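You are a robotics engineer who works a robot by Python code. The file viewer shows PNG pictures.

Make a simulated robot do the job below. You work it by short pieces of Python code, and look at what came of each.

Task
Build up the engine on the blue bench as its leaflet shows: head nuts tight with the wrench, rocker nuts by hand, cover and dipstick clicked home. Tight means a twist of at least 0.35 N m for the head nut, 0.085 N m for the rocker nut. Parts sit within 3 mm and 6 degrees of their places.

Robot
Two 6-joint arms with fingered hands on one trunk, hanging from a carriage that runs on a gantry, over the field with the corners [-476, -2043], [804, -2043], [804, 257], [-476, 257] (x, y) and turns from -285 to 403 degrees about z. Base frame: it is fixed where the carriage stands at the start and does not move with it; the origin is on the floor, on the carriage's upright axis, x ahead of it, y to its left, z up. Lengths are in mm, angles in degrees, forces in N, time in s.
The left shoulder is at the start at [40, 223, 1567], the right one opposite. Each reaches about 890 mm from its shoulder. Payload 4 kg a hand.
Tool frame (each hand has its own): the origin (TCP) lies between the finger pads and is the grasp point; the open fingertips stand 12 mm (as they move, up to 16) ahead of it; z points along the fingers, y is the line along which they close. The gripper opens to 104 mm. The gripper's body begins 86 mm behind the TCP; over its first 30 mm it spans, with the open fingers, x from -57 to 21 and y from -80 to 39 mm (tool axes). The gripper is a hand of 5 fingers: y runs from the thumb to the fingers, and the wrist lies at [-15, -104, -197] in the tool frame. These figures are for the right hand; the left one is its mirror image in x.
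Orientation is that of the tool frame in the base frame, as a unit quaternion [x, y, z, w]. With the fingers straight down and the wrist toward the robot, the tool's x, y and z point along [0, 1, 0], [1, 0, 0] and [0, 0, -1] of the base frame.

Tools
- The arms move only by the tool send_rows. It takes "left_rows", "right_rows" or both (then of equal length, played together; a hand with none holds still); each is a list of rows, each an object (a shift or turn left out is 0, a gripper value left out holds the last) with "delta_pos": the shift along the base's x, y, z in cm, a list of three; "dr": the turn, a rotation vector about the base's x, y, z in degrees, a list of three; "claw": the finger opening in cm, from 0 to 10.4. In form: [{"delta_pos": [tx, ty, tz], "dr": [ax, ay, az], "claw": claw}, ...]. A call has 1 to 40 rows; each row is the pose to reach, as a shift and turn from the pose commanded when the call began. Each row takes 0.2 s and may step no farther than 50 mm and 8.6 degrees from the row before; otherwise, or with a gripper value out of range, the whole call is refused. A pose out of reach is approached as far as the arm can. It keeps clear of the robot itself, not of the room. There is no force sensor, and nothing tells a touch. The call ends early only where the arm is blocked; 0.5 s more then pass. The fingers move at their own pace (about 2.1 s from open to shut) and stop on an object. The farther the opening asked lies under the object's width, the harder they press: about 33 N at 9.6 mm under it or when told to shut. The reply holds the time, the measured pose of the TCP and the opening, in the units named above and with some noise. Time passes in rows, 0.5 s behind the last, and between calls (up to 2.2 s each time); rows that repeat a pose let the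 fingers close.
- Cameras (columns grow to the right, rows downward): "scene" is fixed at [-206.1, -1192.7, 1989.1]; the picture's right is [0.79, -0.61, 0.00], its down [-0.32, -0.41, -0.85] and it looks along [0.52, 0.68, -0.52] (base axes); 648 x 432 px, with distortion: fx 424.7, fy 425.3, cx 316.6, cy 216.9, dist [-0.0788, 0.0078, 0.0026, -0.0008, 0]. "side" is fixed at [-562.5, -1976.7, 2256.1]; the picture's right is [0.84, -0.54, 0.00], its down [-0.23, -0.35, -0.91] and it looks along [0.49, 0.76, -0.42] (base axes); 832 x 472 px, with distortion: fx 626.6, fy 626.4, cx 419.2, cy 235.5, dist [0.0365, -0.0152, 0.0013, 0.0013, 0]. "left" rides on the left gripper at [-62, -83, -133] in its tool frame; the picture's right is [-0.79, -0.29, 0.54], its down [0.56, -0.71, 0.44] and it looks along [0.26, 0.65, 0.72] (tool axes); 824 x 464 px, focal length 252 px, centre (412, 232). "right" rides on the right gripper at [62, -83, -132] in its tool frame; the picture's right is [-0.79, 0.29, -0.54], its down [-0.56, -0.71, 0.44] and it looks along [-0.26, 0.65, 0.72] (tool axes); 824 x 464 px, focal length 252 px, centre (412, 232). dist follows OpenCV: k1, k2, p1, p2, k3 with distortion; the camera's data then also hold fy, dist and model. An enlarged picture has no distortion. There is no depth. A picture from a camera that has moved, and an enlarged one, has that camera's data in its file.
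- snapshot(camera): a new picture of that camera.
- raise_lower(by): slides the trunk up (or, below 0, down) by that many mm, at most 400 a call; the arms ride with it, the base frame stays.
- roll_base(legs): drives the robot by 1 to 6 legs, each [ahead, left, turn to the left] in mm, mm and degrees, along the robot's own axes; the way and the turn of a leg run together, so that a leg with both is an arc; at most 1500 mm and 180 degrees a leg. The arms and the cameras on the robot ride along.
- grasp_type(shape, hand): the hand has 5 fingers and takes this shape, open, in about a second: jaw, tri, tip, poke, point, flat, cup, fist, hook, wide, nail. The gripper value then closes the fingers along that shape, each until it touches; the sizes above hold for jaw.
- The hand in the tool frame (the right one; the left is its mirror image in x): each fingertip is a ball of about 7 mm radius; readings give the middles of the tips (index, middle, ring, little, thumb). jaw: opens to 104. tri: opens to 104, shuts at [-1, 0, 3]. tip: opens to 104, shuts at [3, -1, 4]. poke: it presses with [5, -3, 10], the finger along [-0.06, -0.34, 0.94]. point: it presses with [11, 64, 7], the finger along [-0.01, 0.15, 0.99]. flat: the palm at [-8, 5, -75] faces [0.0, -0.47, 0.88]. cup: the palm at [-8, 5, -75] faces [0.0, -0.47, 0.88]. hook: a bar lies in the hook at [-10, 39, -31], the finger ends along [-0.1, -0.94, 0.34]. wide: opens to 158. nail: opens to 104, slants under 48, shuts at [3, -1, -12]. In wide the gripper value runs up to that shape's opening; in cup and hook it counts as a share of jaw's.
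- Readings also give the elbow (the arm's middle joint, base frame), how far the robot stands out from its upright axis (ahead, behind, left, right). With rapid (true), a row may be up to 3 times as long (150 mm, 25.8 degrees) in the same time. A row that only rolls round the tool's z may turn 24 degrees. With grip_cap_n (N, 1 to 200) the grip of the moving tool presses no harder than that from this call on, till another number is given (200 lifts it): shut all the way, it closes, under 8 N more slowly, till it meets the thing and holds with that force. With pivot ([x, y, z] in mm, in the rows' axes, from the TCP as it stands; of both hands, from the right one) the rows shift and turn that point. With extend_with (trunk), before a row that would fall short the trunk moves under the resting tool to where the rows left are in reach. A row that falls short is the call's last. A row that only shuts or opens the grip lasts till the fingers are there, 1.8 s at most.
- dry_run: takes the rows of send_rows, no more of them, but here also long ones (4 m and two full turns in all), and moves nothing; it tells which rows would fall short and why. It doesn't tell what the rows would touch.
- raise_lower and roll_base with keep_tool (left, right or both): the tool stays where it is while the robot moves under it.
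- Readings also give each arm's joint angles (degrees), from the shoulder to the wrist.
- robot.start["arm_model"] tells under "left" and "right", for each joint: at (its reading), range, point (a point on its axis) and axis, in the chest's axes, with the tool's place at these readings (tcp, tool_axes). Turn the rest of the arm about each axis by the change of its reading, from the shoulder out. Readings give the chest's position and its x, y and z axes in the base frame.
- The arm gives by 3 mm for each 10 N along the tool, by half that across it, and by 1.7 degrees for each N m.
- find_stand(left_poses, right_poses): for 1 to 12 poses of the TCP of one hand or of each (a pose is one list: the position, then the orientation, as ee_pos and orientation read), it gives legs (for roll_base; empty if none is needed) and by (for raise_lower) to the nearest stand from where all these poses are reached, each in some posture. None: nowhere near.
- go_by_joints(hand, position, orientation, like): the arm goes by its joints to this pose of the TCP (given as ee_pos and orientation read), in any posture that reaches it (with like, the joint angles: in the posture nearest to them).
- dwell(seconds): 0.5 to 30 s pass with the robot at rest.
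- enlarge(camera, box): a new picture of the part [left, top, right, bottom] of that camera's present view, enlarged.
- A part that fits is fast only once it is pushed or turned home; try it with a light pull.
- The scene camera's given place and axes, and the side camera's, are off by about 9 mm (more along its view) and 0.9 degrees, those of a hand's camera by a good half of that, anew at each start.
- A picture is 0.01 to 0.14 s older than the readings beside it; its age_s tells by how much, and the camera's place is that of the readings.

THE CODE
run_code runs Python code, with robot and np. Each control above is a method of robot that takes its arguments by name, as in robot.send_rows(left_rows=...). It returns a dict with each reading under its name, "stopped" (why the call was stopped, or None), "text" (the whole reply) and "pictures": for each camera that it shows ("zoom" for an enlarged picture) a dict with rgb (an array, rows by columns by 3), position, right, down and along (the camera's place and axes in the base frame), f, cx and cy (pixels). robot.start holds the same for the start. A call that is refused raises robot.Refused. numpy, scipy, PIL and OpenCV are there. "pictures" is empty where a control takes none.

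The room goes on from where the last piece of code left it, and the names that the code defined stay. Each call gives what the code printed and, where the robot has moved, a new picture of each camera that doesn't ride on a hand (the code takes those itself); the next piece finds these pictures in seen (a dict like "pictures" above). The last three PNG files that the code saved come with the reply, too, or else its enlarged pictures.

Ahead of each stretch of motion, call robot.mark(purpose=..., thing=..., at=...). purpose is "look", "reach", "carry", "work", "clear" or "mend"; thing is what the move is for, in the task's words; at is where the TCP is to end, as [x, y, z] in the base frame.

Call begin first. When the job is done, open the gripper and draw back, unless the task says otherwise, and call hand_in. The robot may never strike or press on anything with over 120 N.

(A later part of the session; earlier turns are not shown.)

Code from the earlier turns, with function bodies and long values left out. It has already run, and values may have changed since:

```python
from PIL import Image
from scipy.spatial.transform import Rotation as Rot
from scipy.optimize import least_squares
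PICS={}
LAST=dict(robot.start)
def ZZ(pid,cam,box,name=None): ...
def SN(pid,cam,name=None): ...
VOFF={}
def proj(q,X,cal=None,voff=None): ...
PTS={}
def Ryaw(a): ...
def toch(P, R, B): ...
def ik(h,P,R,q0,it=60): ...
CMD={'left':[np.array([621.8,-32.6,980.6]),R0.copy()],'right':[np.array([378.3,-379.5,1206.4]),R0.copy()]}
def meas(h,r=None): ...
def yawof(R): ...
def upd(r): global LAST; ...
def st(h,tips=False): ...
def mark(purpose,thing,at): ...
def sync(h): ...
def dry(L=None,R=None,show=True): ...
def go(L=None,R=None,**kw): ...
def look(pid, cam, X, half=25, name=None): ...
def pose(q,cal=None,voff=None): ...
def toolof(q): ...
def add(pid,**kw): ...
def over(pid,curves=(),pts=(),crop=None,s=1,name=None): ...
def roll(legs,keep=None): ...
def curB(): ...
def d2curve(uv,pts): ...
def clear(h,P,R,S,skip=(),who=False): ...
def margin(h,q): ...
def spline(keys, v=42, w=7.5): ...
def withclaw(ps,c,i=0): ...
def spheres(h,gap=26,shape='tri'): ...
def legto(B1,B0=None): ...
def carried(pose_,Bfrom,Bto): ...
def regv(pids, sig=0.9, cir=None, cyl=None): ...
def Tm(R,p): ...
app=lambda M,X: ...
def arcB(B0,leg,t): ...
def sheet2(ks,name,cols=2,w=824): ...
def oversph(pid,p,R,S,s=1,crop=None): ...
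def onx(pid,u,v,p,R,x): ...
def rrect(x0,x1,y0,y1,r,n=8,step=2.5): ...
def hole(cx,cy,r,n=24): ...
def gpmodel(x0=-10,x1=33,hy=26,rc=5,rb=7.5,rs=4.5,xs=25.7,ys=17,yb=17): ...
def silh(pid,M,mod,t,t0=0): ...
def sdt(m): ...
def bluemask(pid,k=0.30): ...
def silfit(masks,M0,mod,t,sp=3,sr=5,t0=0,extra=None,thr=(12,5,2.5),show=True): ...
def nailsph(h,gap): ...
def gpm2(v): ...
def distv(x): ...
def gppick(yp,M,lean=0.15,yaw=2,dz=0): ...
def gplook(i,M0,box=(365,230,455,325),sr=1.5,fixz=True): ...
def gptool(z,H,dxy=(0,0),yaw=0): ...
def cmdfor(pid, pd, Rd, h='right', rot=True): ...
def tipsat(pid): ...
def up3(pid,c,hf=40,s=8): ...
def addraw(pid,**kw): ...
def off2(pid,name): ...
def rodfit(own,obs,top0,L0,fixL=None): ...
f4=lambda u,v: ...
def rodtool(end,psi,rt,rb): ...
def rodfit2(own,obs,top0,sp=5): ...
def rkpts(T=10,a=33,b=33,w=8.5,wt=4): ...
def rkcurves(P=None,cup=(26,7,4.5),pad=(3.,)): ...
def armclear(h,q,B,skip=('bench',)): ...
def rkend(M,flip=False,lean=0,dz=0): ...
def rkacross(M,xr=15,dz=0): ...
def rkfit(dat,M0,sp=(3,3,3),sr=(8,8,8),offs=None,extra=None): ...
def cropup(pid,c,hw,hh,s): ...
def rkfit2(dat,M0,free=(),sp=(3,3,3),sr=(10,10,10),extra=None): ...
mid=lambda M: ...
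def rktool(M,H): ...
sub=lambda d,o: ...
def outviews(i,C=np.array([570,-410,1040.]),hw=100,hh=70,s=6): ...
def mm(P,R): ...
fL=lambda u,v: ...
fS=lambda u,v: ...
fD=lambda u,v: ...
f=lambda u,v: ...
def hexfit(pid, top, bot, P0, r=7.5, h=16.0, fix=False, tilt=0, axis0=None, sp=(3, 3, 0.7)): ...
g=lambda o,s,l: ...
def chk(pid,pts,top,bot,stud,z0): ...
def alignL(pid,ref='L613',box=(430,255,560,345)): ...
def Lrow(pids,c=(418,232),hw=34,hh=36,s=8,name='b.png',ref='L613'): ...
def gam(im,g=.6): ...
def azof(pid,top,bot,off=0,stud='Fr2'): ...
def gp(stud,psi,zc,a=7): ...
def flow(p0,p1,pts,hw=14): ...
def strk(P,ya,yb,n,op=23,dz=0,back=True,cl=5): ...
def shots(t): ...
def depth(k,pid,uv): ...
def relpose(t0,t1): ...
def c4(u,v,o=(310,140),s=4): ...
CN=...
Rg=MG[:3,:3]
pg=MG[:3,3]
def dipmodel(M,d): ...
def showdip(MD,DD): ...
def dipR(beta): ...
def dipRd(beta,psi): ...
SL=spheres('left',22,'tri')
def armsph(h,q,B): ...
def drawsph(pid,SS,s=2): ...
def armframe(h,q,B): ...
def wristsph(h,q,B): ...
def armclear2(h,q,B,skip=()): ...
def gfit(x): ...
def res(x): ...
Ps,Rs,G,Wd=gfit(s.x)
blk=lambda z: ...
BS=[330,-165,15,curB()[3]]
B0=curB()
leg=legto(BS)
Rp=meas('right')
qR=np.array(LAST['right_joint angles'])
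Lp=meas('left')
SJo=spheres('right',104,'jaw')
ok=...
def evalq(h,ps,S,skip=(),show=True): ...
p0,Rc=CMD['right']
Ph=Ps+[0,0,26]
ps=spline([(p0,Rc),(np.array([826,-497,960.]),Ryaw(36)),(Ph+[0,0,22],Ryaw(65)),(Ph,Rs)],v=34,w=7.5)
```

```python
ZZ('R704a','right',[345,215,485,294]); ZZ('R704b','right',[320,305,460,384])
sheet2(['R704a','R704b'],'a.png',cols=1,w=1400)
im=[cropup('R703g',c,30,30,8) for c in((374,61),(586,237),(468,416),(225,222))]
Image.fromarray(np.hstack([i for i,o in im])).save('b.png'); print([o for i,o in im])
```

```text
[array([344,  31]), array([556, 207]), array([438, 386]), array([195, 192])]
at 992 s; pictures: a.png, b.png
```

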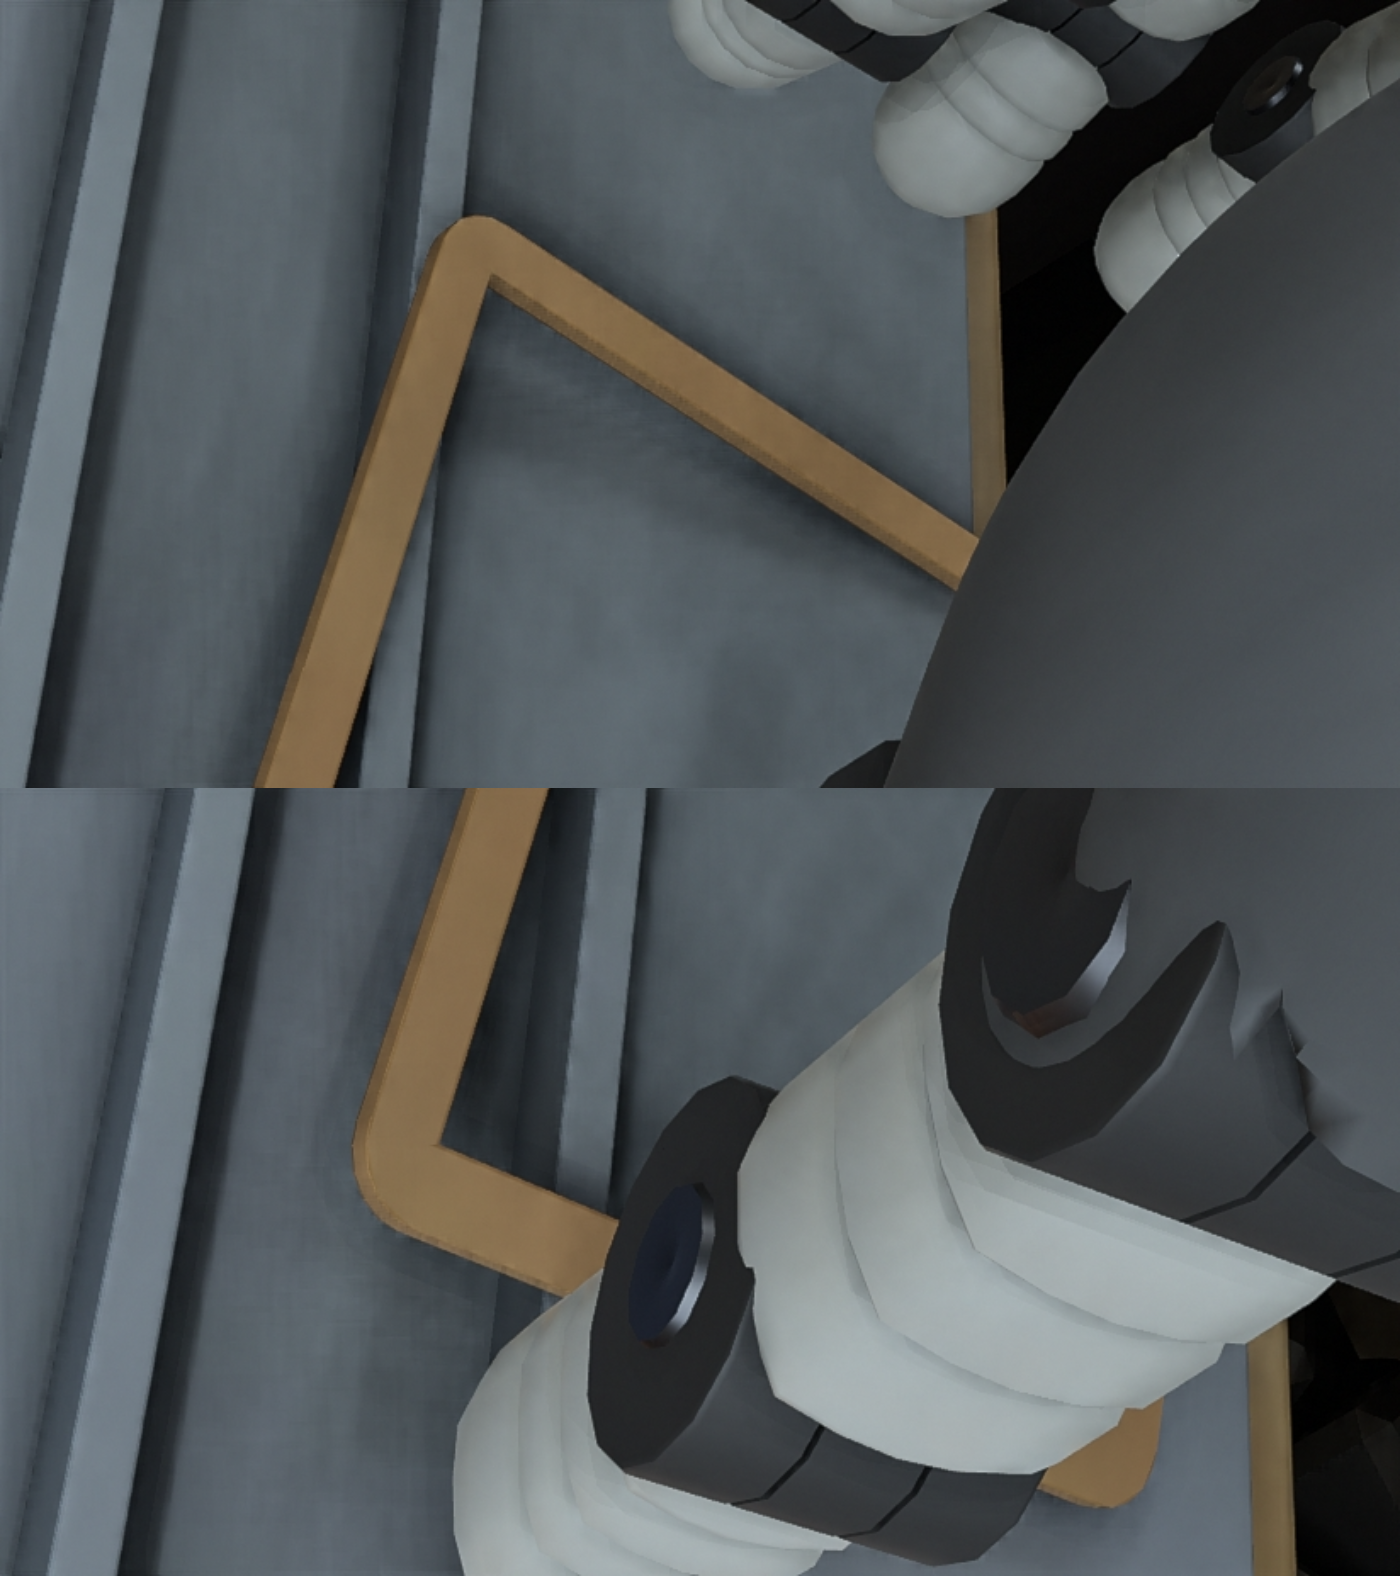

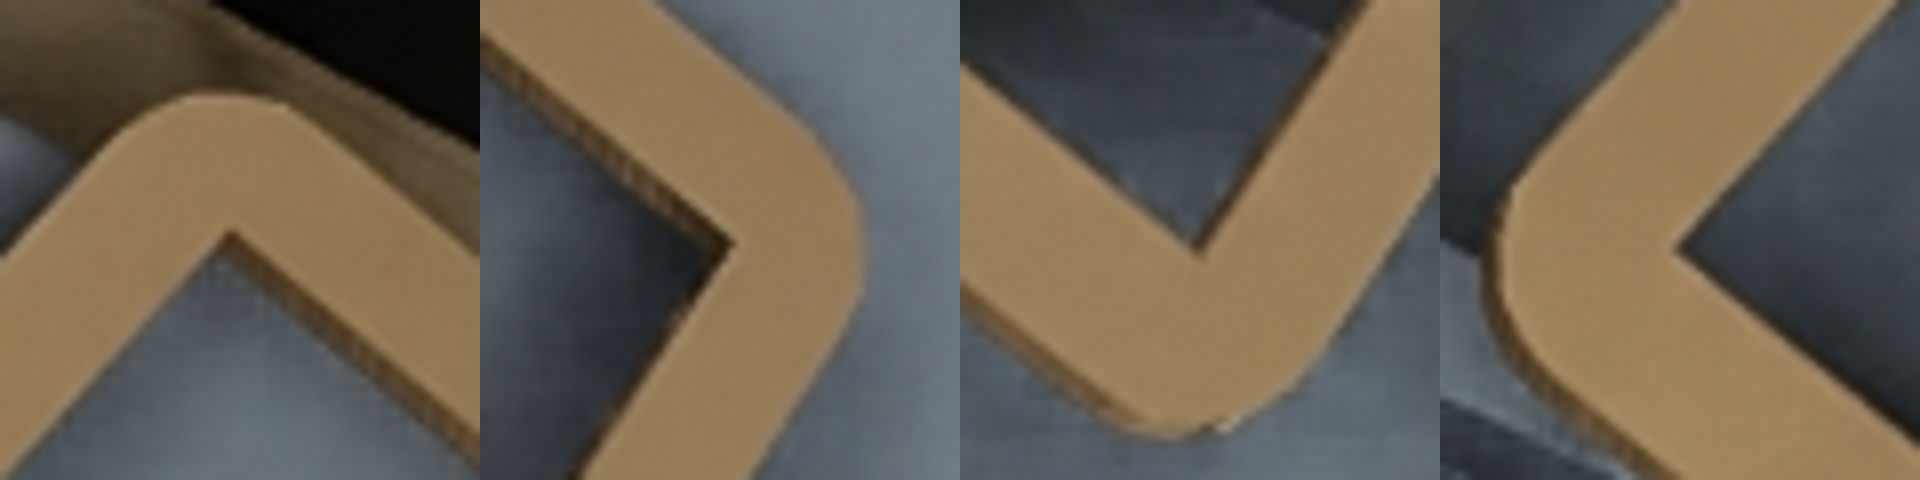

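```python
s_=1400/824
CN['R703g']={'BL':(344+231/8,31+229/8),'BR':(556+256/8,207+242/8),'FR':(438+240/8,386+262/8),'FL':(195+233/8,192+249/8)}
CN['R704a']={'FL':(491/s_,273/s_)}; CN['R704b']={'FR':(440/s_,357/s_)}
SG={'BL':(1,1),'BR':(1,-1),'FR':(-1,-1),'FL':(-1,1)}
def gouter(a,b,w,z=0):
    P,_=rrect(-a-w,a+w,-b-w,b+w,w,n=14,step=2.); return np.c_[np.r_[P,P[:1]],np.full(len(P)+1,z)]
def ginner(a,b,z=0):
    C=np.array([[a,b,z],[-a,b,z],[-a,-b,z],[a,-b,z],[a,b,z]]); return np.concatenate([np.linspace(C[i],C[i+1],40,endpoint=False) for i in range(4)]+[C[:1]])
EO={'R704a':[(560/s_,264/s_),(760/s_,394/s_),(975/s_,537/s_)],'R704b':[(1160/s_,645/s_),(1143/s_,700/s_)],'R703g':[(344+0/8,31+258/8),(344+480/8,31+256/8),(556+180/8,207+0/8),(556+272/8,207+480/8),(438+480/8,386+175/8),(195+240/8,192+0/8)]}
pids=list(CN); vks=[]
for p in pids:
    pose(PICS[p])
    if PICS[p]['vk'] not in vks: vks.append(PICS[p]['vk'])
V0={k:np.array(VOFF.get(k,np.zeros(6))) for k in vks}
def unpack(x):
    M=Tm(Rot.from_rotvec(x[3:6]).as_matrix()@Rg,pg+x[:3]); return M,x[6:9],{k:x[9+6*i:15+6*i] for i,k in enumerate(vks)}
def res(x):
    M,(a,b,w),V=unpack(x); VV={k:V0[k]+v for k,v in V.items()}; o=[]
    for p,d in CN.items():
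        for c,uv in d.items(): o.append((proj(p,app(M,np.array([SG[c][0]*a,SG[c][1]*b,0.])),voff=VV)-uv)/(.7 if p.startswith('R70') else 1.2))
    for p,l in EO.items(): o.append(d2curve(proj(p,app(M,gouter(a,b,w)),voff=VV),np.array(l))/1.)
    for v in V.values(): o+= [v[:3]/1.,v[3:]/np.radians(.12)]
    return np.concatenate(o)
x0=np.r_[np.zeros(6),28.75,38.8,5,np.zeros(6*len(vks))]
s=least_squares(res,x0,x_scale=np.r_[1,1,1,.01,.01,.01,1,1,1,np.tile([1,1,1,.002,.002,.002],len(vks))]); MG2,GD,V=unpack(s.x)
print(MG2,GD); print({i:v[:3].round(2) for i,v in enumerate(V.values())}); print(s.fun[:40].round(1))
for k,v in V.items(): VOFF[k]=V0[k]+v
pt,Rt=toolof('R704a'); print('tool',pt,yawof(Rt),'meas',meas('right')[0],'cmd',CMD['right'][0])
for c,(i,j) in SG.items(): print(c,app(MG2,np.array([i*GD[0],j*GD[1],0])))
cs=[(app(MG2,gouter(*GD)),(0,255,0)),(app(MG2,ginner(*GD[:2])),(0,255,0)),(app(MG2,ginner(*GD[:2],-1.8)),(255,0,255))]
for xx in(792.7,796.3,820.5,824.3): cs.append((np.linspace([xx,-600,833.6],[xx,-400,833.6],200),(0,255,255)))
tp=np.array(LAST['right_fingertips'])
Image.fromarray(np.vstack([np.array(over(p,cs,[pt+Rt@t for t in tp],s=1.7)) for p in('R704a','R704b')])).save('a.png')
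```

```text
[[   0.97    0.2     0.14  847.03]
 [  -0.21    0.98   -0.   -501.63]
 [  -0.13   -0.03    0.99  833.48]
 [   0.      0.      0.      1.  ]] [29.02 38.94  5.06]
{0: array([ 0.19, -0.34,  0.18]), 1: array([-0.26, -0.2 ,  0.74]), 2: array([0.36, 0.46, 0.29]), 3: array([ 0.69, -0.07, -0.86]), 4: array([-0.97,  0.14, -0.35])}
[ 0.  -0.1 -0.1 -0.3  0.3 -0.1 -0.1  0.3 -0.  -0.2  0.4 -0.3  0.4 -0.2 -0.9  0.6 -0.2 -0.4 -0.1  0.   0.2  0.2  0.   0.   0.3  0.1  0.1  0.   0.  -1.  -0.1
  0.5 -0.2  0.5 -0.1 -0.1 -1.1  0.2  0.1  0.2]
tool [ 829.75 -496.54  865.41] 72.3118231632212 meas [ 829.5 -496.   865.3] cmd [ 828.24 -497.26  864.47]
BL [ 883.11 -469.5   828.53]
BR [ 867.22 -545.72  830.71]
FR [ 810.94 -533.77  838.42]
FL [ 826.83 -457.55  836.24]
at 992 s; pictures: a.png
```

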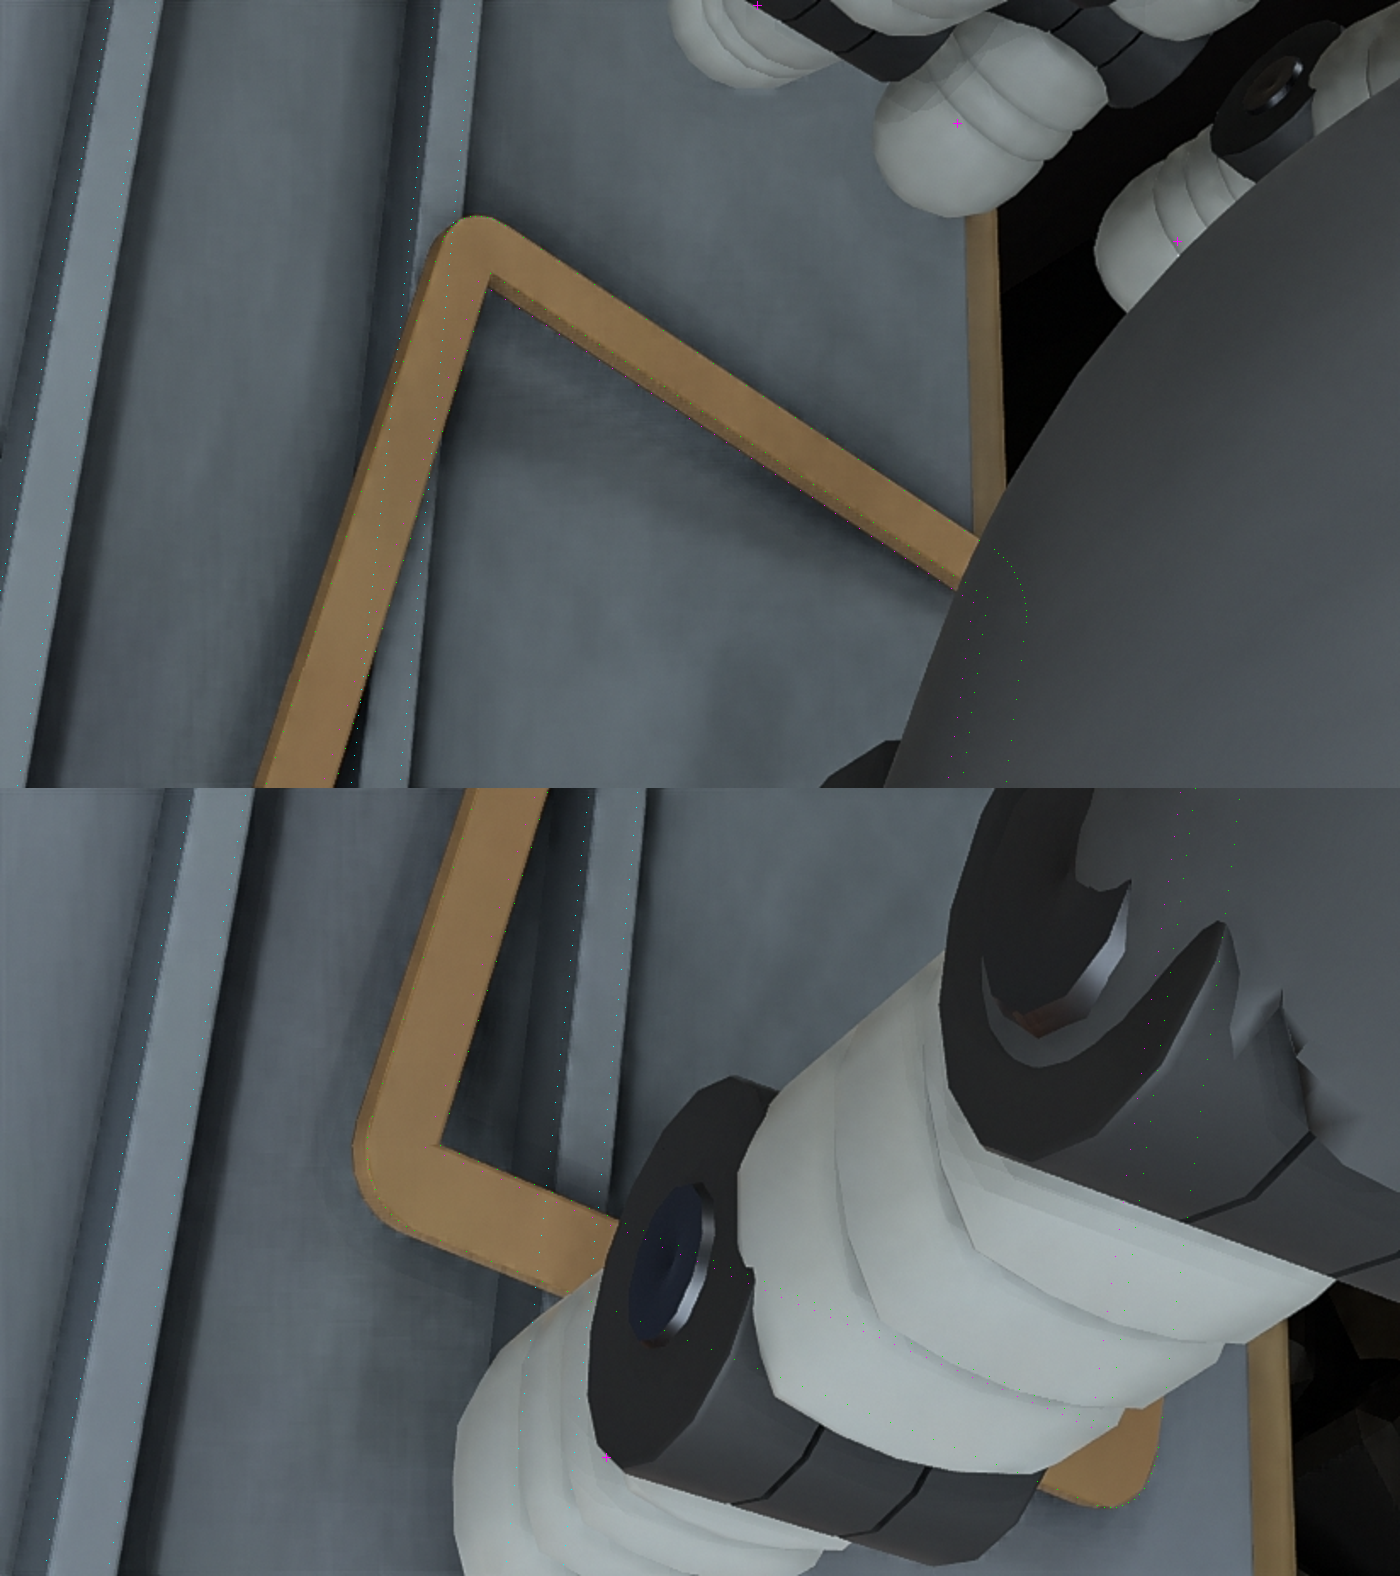

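```python
MG=MG2; Rg=MG[:3,:3]; pg=MG[:3,3]
JT={'thumb':np.array([0.2,-51.3,2.3]),'index':np.array([10.1,49.8,3.8]),'middle':np.array([-9.7,51.5,4]),'ring':np.array([-30.2,52,0.3])}
def res(x):
    P,R,G,Wd=gfit(x); return [G['thumb'][0]+24.2,G['index'][0]+23.6,G['thumb'][1]+G['index'][1],G['thumb'][2]+.75,G['index'][2]+.75,Wd['middle'][2]-833.1]
s=least_squares(res,np.r_[823,-496,838,0,0,0]); Ps,Rs,G,Wd=gfit(s.x); print(s.x,yawof(Rs))
for k in JT: print(k,Wd[k],G[k])
pc,Rc=cmdfor('R704a',Ps,Rs); print(pc)
p0,R0_=CMD['right']
ps=[(p0+(pc-p0)*np.array([a,a,b]),Rc,None) for a,b in((.7,.36),(1,.68),(1,.88),(1,1))]
go(R=ps); st('right',True)
ZZ('R705a','right',[345,185,485,264]); ZZ('R705b','right',[320,310,460,389])
sheet2(['R705a','R705b'],'a.png',cols=1,w=1400)
```

```text
[ 829.06 -497.56  838.65   -0.1     3.42   -0.78] 72.25466860375131
thumb [ 813.1  -546.36  837.36] [-24.2  -50.8   -0.75]
index [ 834.41 -447.06  834.45] [-23.6   50.8   -0.75]
middle [ 853.73 -451.49  833.1 ] [-3.77 50.44  0.54]
ring [ 873.59 -457.27  835.63] [16.34 48.77  5.73]
[ 827.54 -498.29  837.71]
right t 993.4 pos [ 828.8 -497.2  839.3] yaw 72.3 err [1.26 1.09 1.59] [ 0.16 -0.12  0.03] gap 97.2 q [21, 28, 0, 35, 70, -66, -100]
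right t 993.4 pos [ 828.8 -497.2  839.3] yaw 72.3 err [1.26 1.09 1.59] [ 0.16 -0.12  0.03] gap 97.2 q [21, 28, 0, 35, 70, -66, -100]
   tips [[10.5, 54.6, 3.6], [-9.7, 57.5, 3.8], [-30.8, 57.9, 0.1], [-53.8, 50.6, -15.8], [0.2, -57.4, 2.2]]
at 993 s; pictures: scene, side, a.png
```

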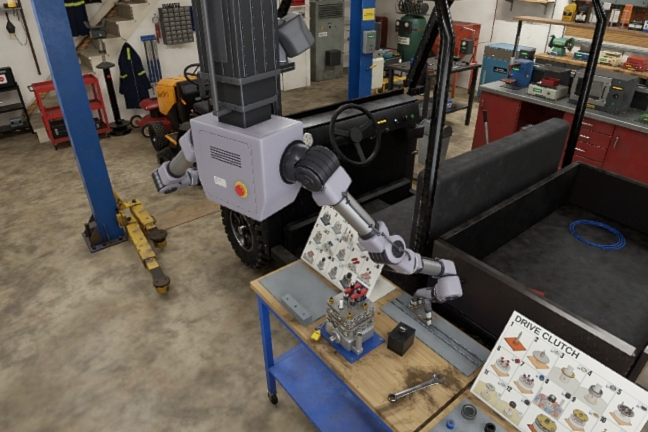

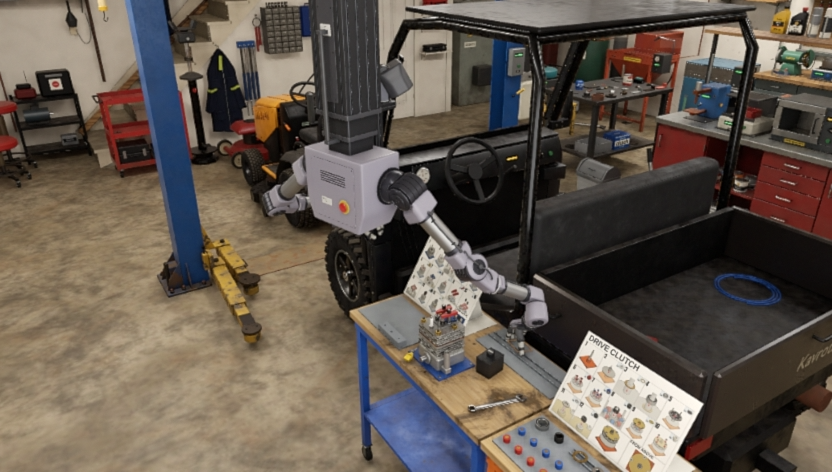

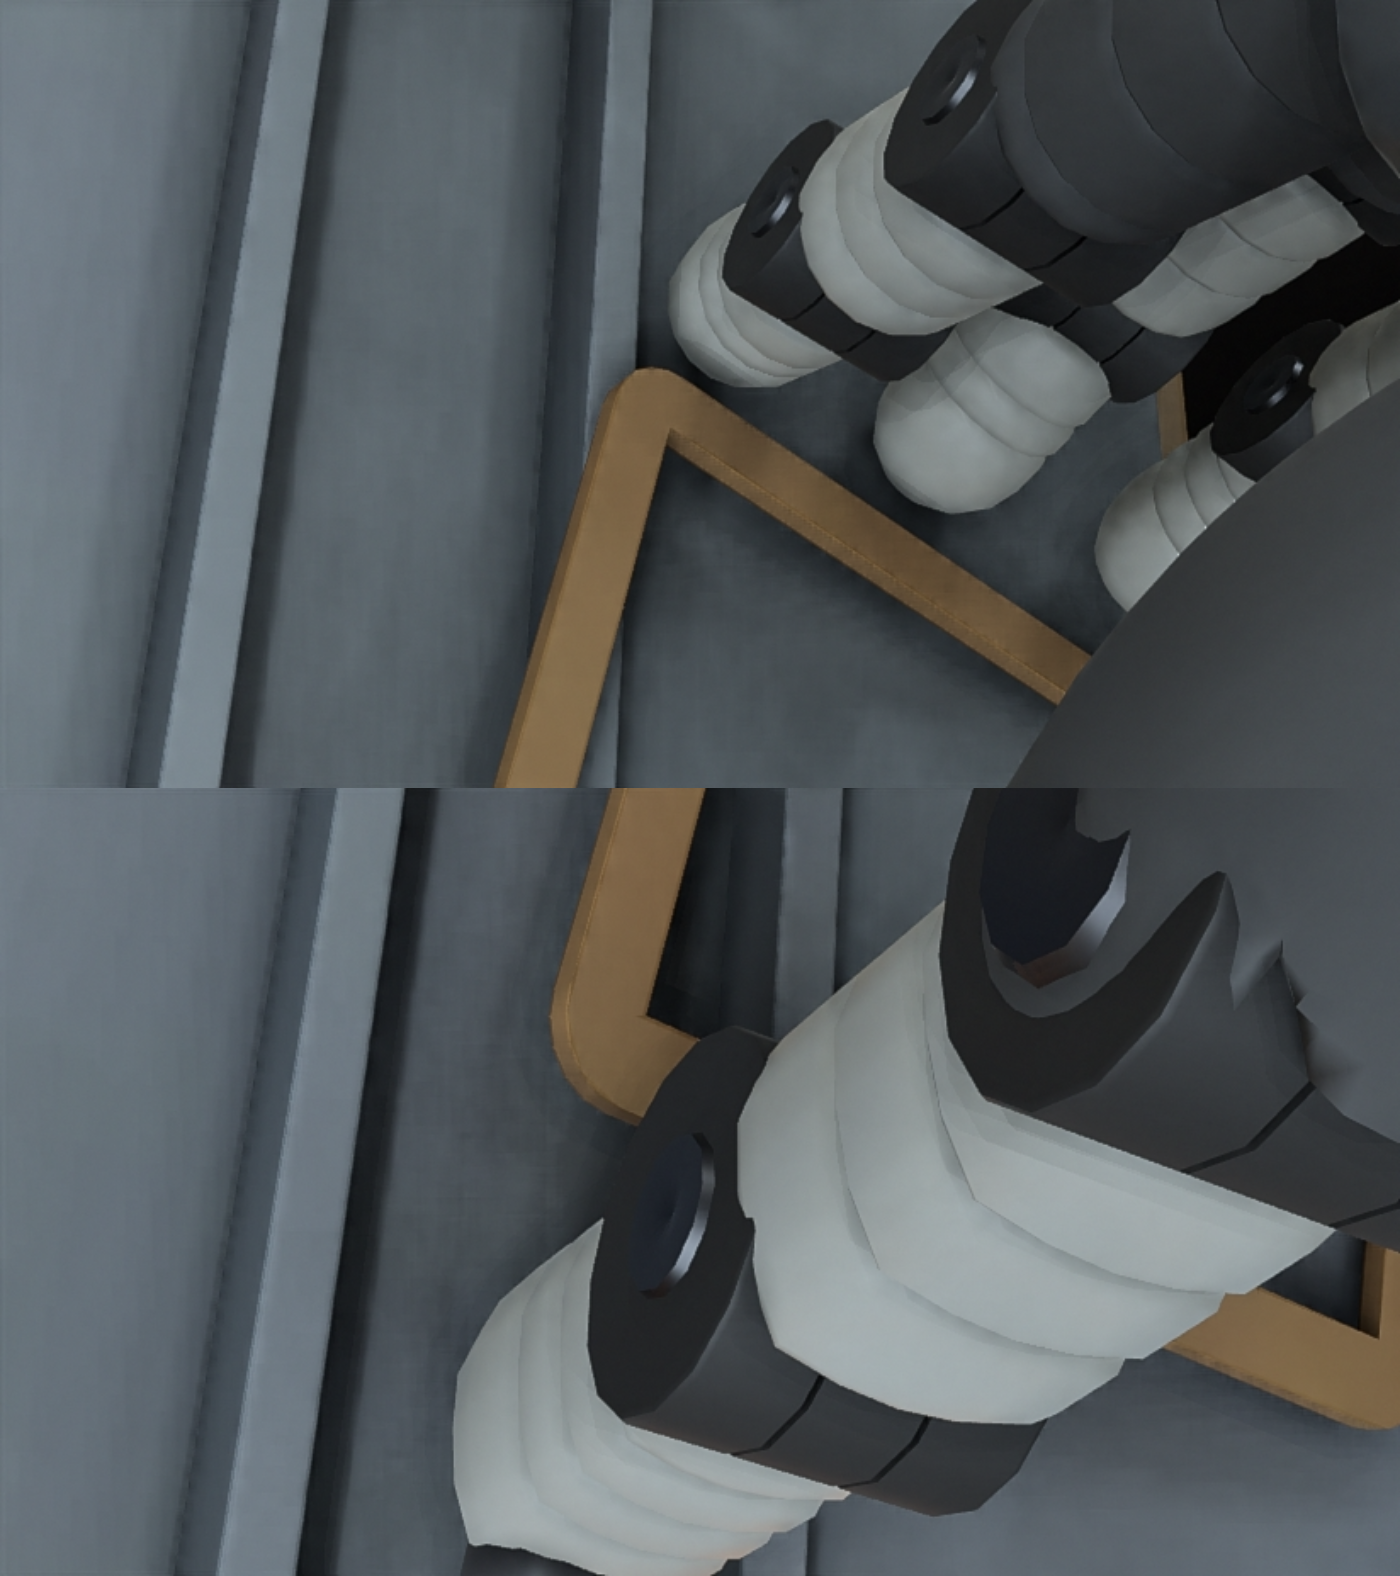

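```python
for c,(i,j) in SG.items(): PTS['g'+c]=app(MG,np.array([i*GD[0],j*GD[1],0]))
add('R705a',gFL=(669/s_-.5,429/s_-.5)); add('R705b',gFR=(646/s_-.5,(1016-788)/s_-.5),gBR=(1379/s_-.5,(1338-788)/s_-.5))
regv(['R705a','R705b'],sig=1.2)
pt,Rt=toolof('R705a'); print(pt,Ps)
for t in LAST['right_fingertips']: X=pt+Rt@np.array(t); print(X,Rg.T@(X-pg))
```

```text
R705a off [ 0.41 -0.96  0.36] [-0.02 -0.01 -0.04] res [ 0.1  0.1 -0.1 -0.3  0.1  0.3]
[ 828.08 -498.29  840.05] [ 829.06 -497.56  838.65]
[ 834.39 -443.07  836.12] [-24.66  54.65   0.9 ]
[ 854.47 -446.43  834.66] [-4.31 55.5   2.18]
[ 874.88 -452.45  837.08] [16.4  53.71  7.35]
[ 895.54 -466.4   851.71] [37.36 43.87 24.65]
[ 810.38 -552.93  838.88] [-25.68 -57.82   0.38]
at 993 s; pictures: none, as the robot has not moved
```

```python
p0,Rc=CMD['right']; p1=p0+[.8,.5,-1.3]
go(R=[(p1,Rc,None),(p1,Rc,83),(p1,Rc,None),(p1,Rc,None)],cap=5); st('right',True)
ZZ('R706a','right',[345,185,485,264]); ZZ('R706b','right',[330,310,470,389])
sheet2(['R706a','R706b'],'a.png',cols=1,w=1400)
```

```text
right t 994.9 pos [ 829.5 -495.3  838.6] yaw 72.3 err [1.16 2.49 2.19] [ 0.23 -0.36  0.03] gap 92.5 q [22, 28, 0, 33, 70, -66, -101]
right t 994.9 pos [ 829.5 -495.3  838.6] yaw 72.3 err [1.16 2.49 2.19] [ 0.23 -0.36  0.03] gap 92.5 q [22, 28, 0, 33, 70, -66, -101]
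   tips [[9.8, 50.7, 5.0], [-10.3, 54.2, 3.1], [-29.6, 48.9, 0.2], [-51.3, 43.6, -13.4], [0.4, -48.1, 3.8]]
at 995 s; pictures: scene, side, a.png
```

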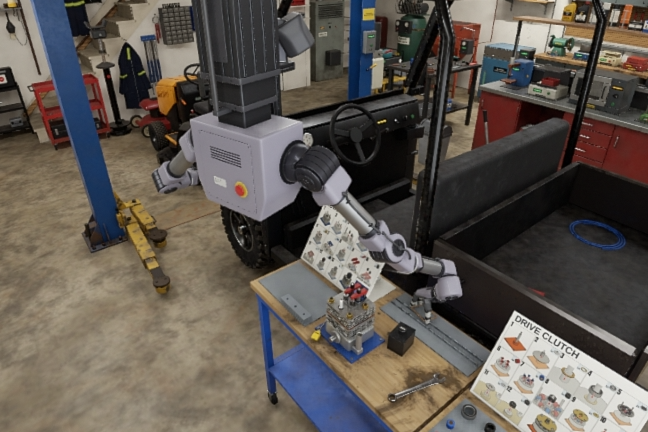

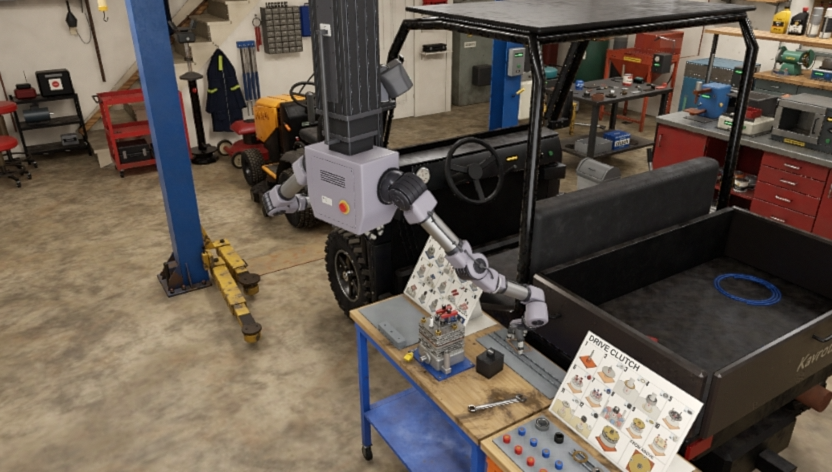

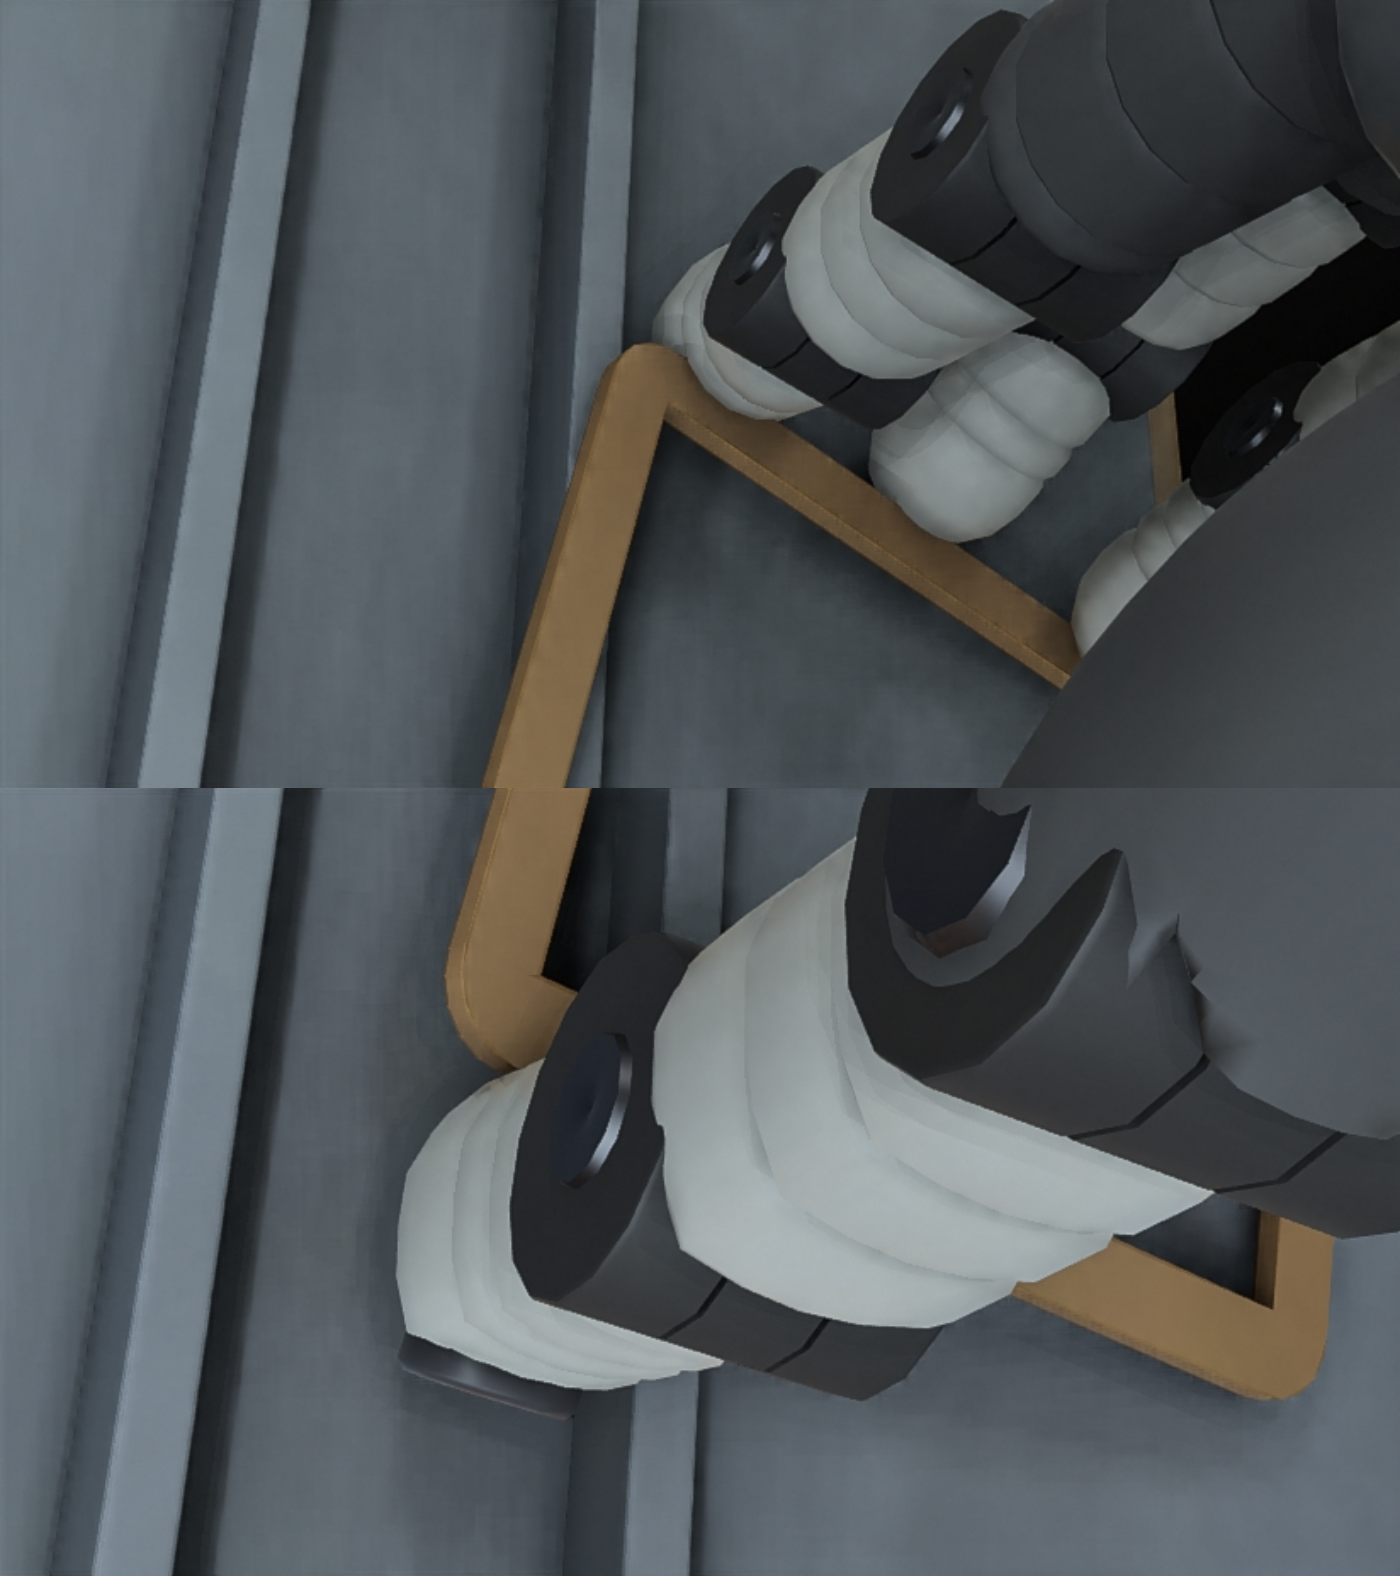

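```python
mark('carry','cover gasket',[567.4,-379,991])
p0,Rc=CMD['right']
go(R=[(p0+[0,0,z],Rc,None) for z in(3,8,16,24,32)]); st('right',True)
ZZ('R707a','right',[345,185,485,264]); ZZ('R707b','right',[330,310,470,389])
sheet2(['R707a','R707b'],'a.png',cols=1,w=1400)
```

```text
right t 996.4 pos [ 827.2 -497.8  869. ] yaw 72.3 err [-1.14 -0.01  0.59] [-0.09 -0.2   0.04] gap 85.5 q [12, 31, 0, 54, 71, -68, -88]
right t 996.4 pos [ 827.2 -497.8  869. ] yaw 72.3 err [-1.14 -0.01  0.59] [-0.09 -0.2   0.04] gap 85.5 q [12, 31, 0, 54, 71, -68, -88]
   tips [[10.6, 49.5, 5.0], [-10.6, 48.7, 4.0], [-30.0, 47.9, -0.7], [-51.3, 43.6, -13.4], [0.5, -49.4, 2.6]]
at 996 s; pictures: scene, side, a.png
```

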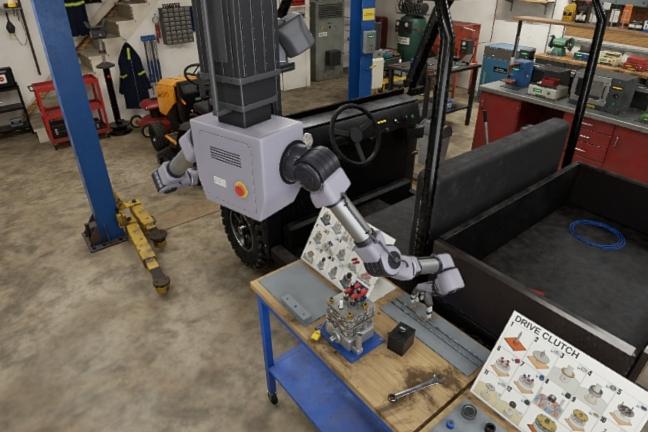

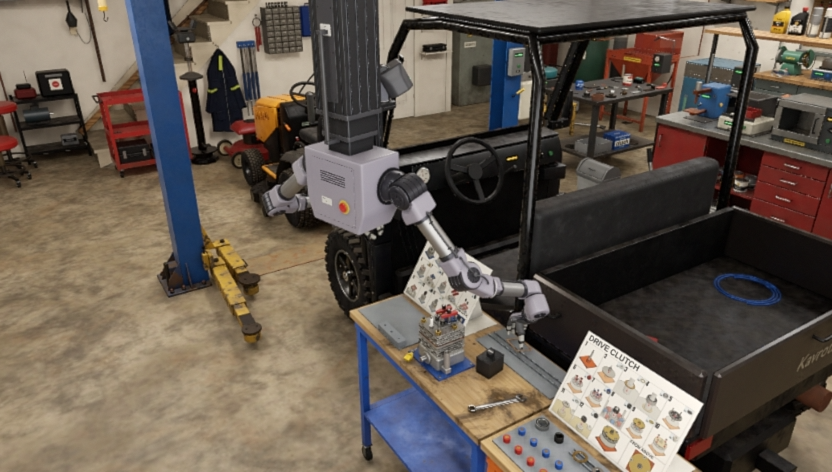

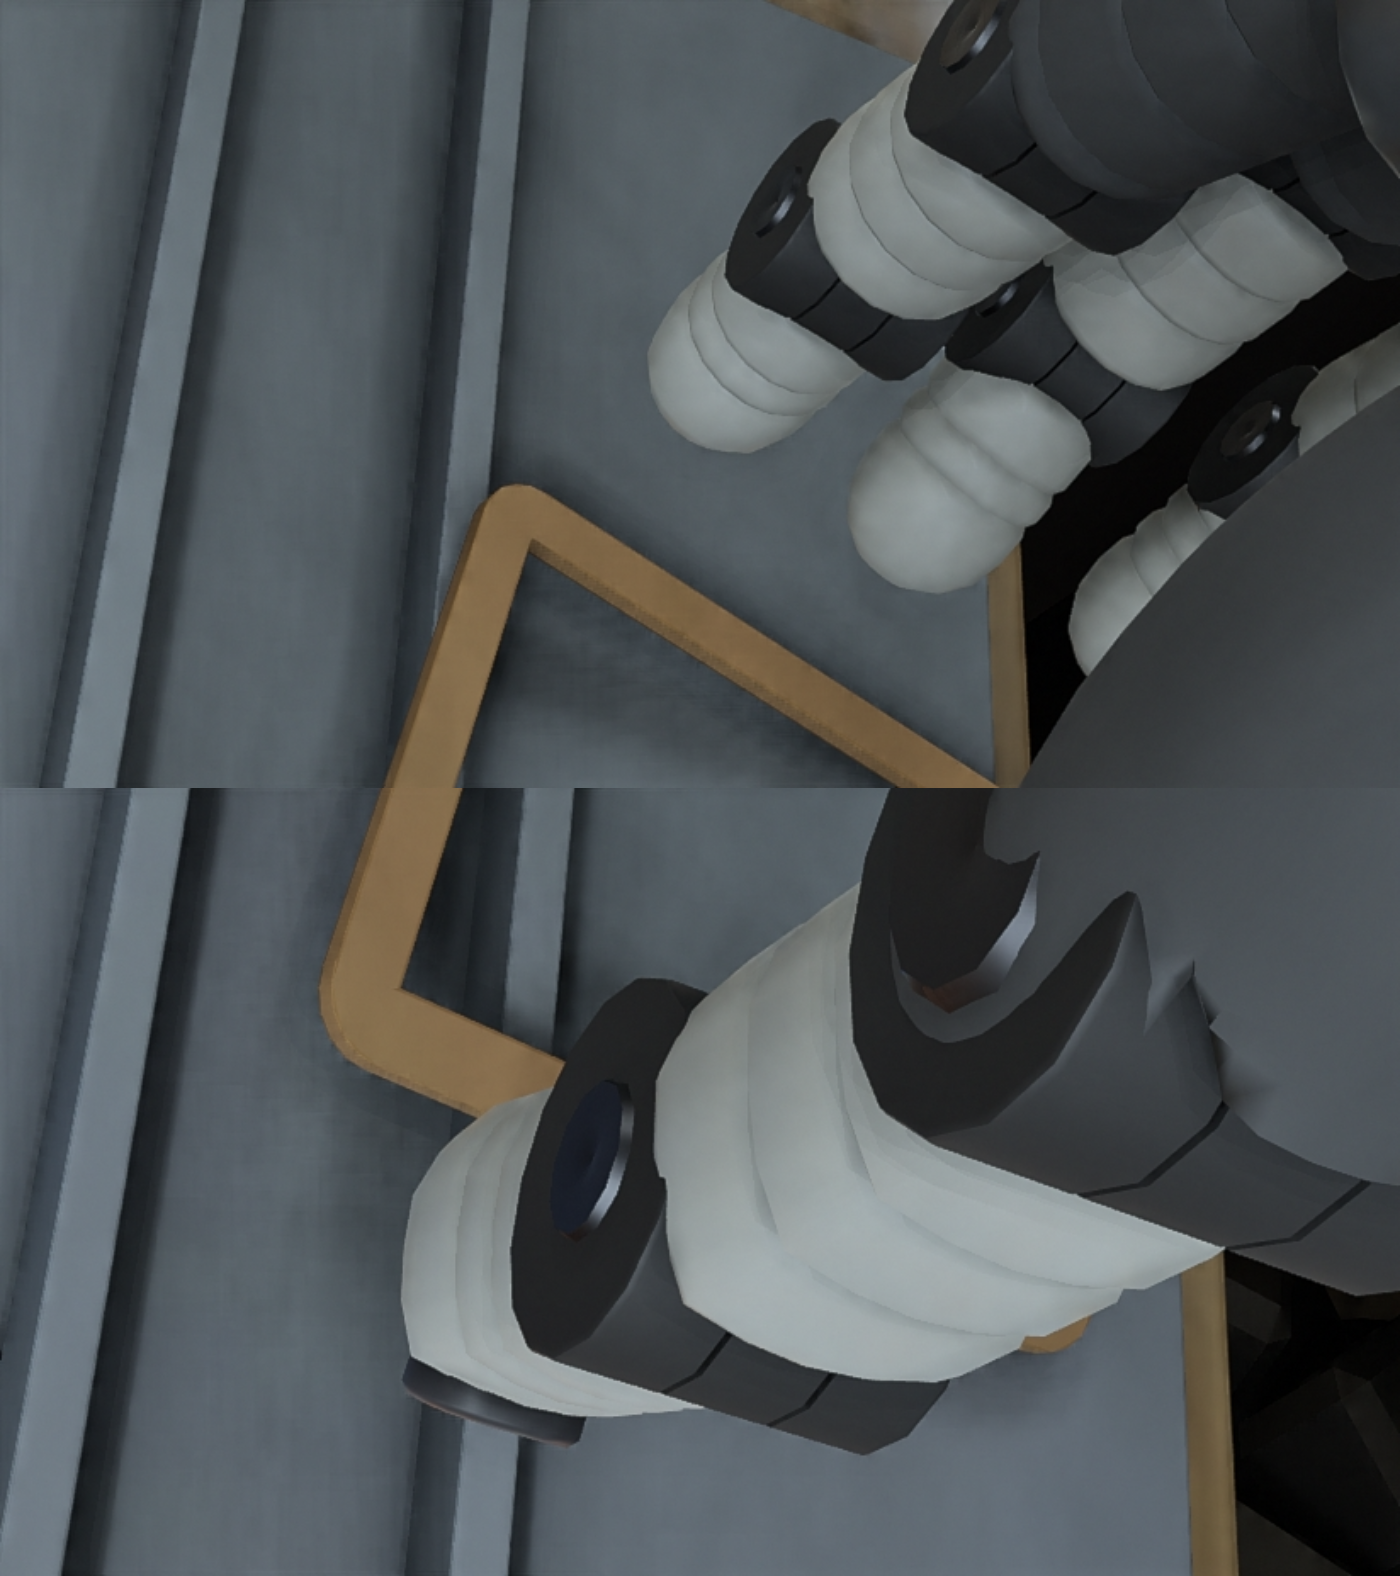

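```python
def gpose(obs,M0,eo=None,srot=(1.5,1.5,3),spos=8):
    # gasket pose from inner-corner picks {pid:{corner:(u,v)}} in the cameras' present poses
    def un(x): return Tm(Rot.from_rotvec(np.radians(x[3:6])).as_matrix()@M0[:3,:3],M0[:3,3]+x[:3])
    def res(x):
        M=un(x); o=[x[:3]/spos,x[3:]/np.array(srot)]
        for p,d in obs.items():
            for c,uv in d.items(): o.append((proj(p,app(M,np.array([SG[c][0]*GD[0],SG[c][1]*GD[1],0.])))-uv)/.7)
        for p,l in (eo or {}).items(): o.append(d2curve(proj(p,app(M,gouter(*GD))),np.array(l))/1.)
        return np.concatenate(o)
    s=least_squares(res,np.zeros(6)); print('d',s.x.round(2),'res',s.fun[6:].round(1)); return un(s.x)
f=lambda u,v:(u/s_,(v if v<788 else v-788)/s_)
M6=gpose({'R706a':{'FL':f(668,402)},'R706b':{'FR':f(541,976),'BR':f(1273,1308)}},MG,{'R706a':[f(1060,622),f(840,462)]})
pt,Rt=toolof('R706a'); print(pt)
for t in [[9.8,50.7,5.0],[-10.3,54.2,3.1],[-29.6,48.9,0.2],[0.4,-48.1,3.8]]: X=pt+Rt@np.array(t); print(X,M6[:3,:3].T@(X-M6[:3,3]))
M7=gpose({'R707a':{'FL':f(532,538)},'R707b':{'FR':f(400,989)}},MG,{'R707a':[f(600,532),f(990,782)],'R707b':[f(1085,1325),f(1050,1352)]},srot=(.3,.3,3))
print(toolof('R707a')[0])
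```

```text
d [ 2.11  4.82 -0.21  0.11  0.13 -0.35] res [-0.6  0.3  0.7 -0.4 -0.6  0.7 -2.2  1.2]
[ 831.   -495.14  839.01]
[ 836.85 -443.84  833.99] [-23.2   49.18  -1.13]
[ 857.13 -446.65  834.7 ] [-3.07 50.67  2.38]
[ 874.03 -457.6   836.55] [15.36 43.47  6.58]
[ 815.74 -540.8   835.81] [-23.36 -50.07  -1.96]
d [ 1.09  5.56 -0.52  0.16  0.03 -0.46] res [-0.5  0.7 -0.  -0.1 -1.3  0.4 -0.3  0.1]
[ 826.63 -498.58  869.43]
at 996 s; pictures: none, as the robot has not moved
```

```python
Rg=M7[:3,:3]; pg=M7[:3,3]
JT={'thumb':np.array([0.4,-50.3,3.0]),'index':np.array([10.2,49.6,4.6]),'middle':np.array([-10.2,50.5,4]),'ring':np.array([-30.2,49,0.])}
def res(x):
    P,R,G,Wd=gfit(x); return [G['thumb'][0]+24.0,G['index'][0]+23.6,G['thumb'][1]+G['index'][1]+1,G['thumb'][2]+.7,G['index'][2]+.2,G['middle'][2]-2.4]
s=least_squares(res,np.r_[823,-496,838,0,0,0]); Ps,Rs,G,Wd=gfit(s.x); print(s.x,yawof(Rs))
for k in JT: print(k,Wd[k],G[k])
mark('mend','cover gasket',Ps)
pc,Rc=cmdfor('R707a',Ps,Rs); print(pc,CMD['right'][0])
p0,R0_=CMD['right']
ps=[(p0+(pc-p0)*np.array([a,a,b]),Rc,c) for a,b,c in((.5,.15,101),(.9,.32,None),(1,.5,None),(1,.7,None),(1,.86,None),(1,.96,None))]
go(R=ps,cap=200); st('right',True)
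ZZ('R708a','right',[345,185,485,264]); ZZ('R708b','right',[330,310,470,389])
sheet2(['R708a','R708b'],'a.png',cols=1,w=1400)
```

```text
[ 830.19 -492.81  839.32    0.13    2.     -1.13] 71.87349493169451
thumb [ 814.06 -540.48  836.76] [-24.  -50.7  -0.7]
index [ 835.77 -442.49  834.66] [-23.6  49.7  -0.2]
middle [ 855.45 -447.98  834.56] [-3.37 48.5   2.4 ]
ring [ 874.11 -455.64  837.89] [15.88 44.88  8.27]
[ 831.9  -492.02  838.31] [ 828.34 -497.79  868.41]
right t 998.0 pos [ 831.  -491.6  839.1] yaw 71.8 err [-0.9   0.42 -0.41] [-0.03  0.04  0.07] gap 97.8 q [18, 28, 0, 40, 71, -65, -98]
right t 998.0 pos [ 831.  -491.6  839.1] yaw 71.8 err [-0.9   0.42 -0.41] [-0.03  0.04  0.07] gap 97.8 q [18, 28, 0, 40, 71, -65, -98]
   tips [[11.0, 56.4, 3.8], [-9.2, 58.1, 4.4], [-31.4, 57.6, -0.7], [-53.8, 53.6, -17.3], [0.4, -58.4, 2.1]]
at 998 s; pictures: scene, side, a.png
```

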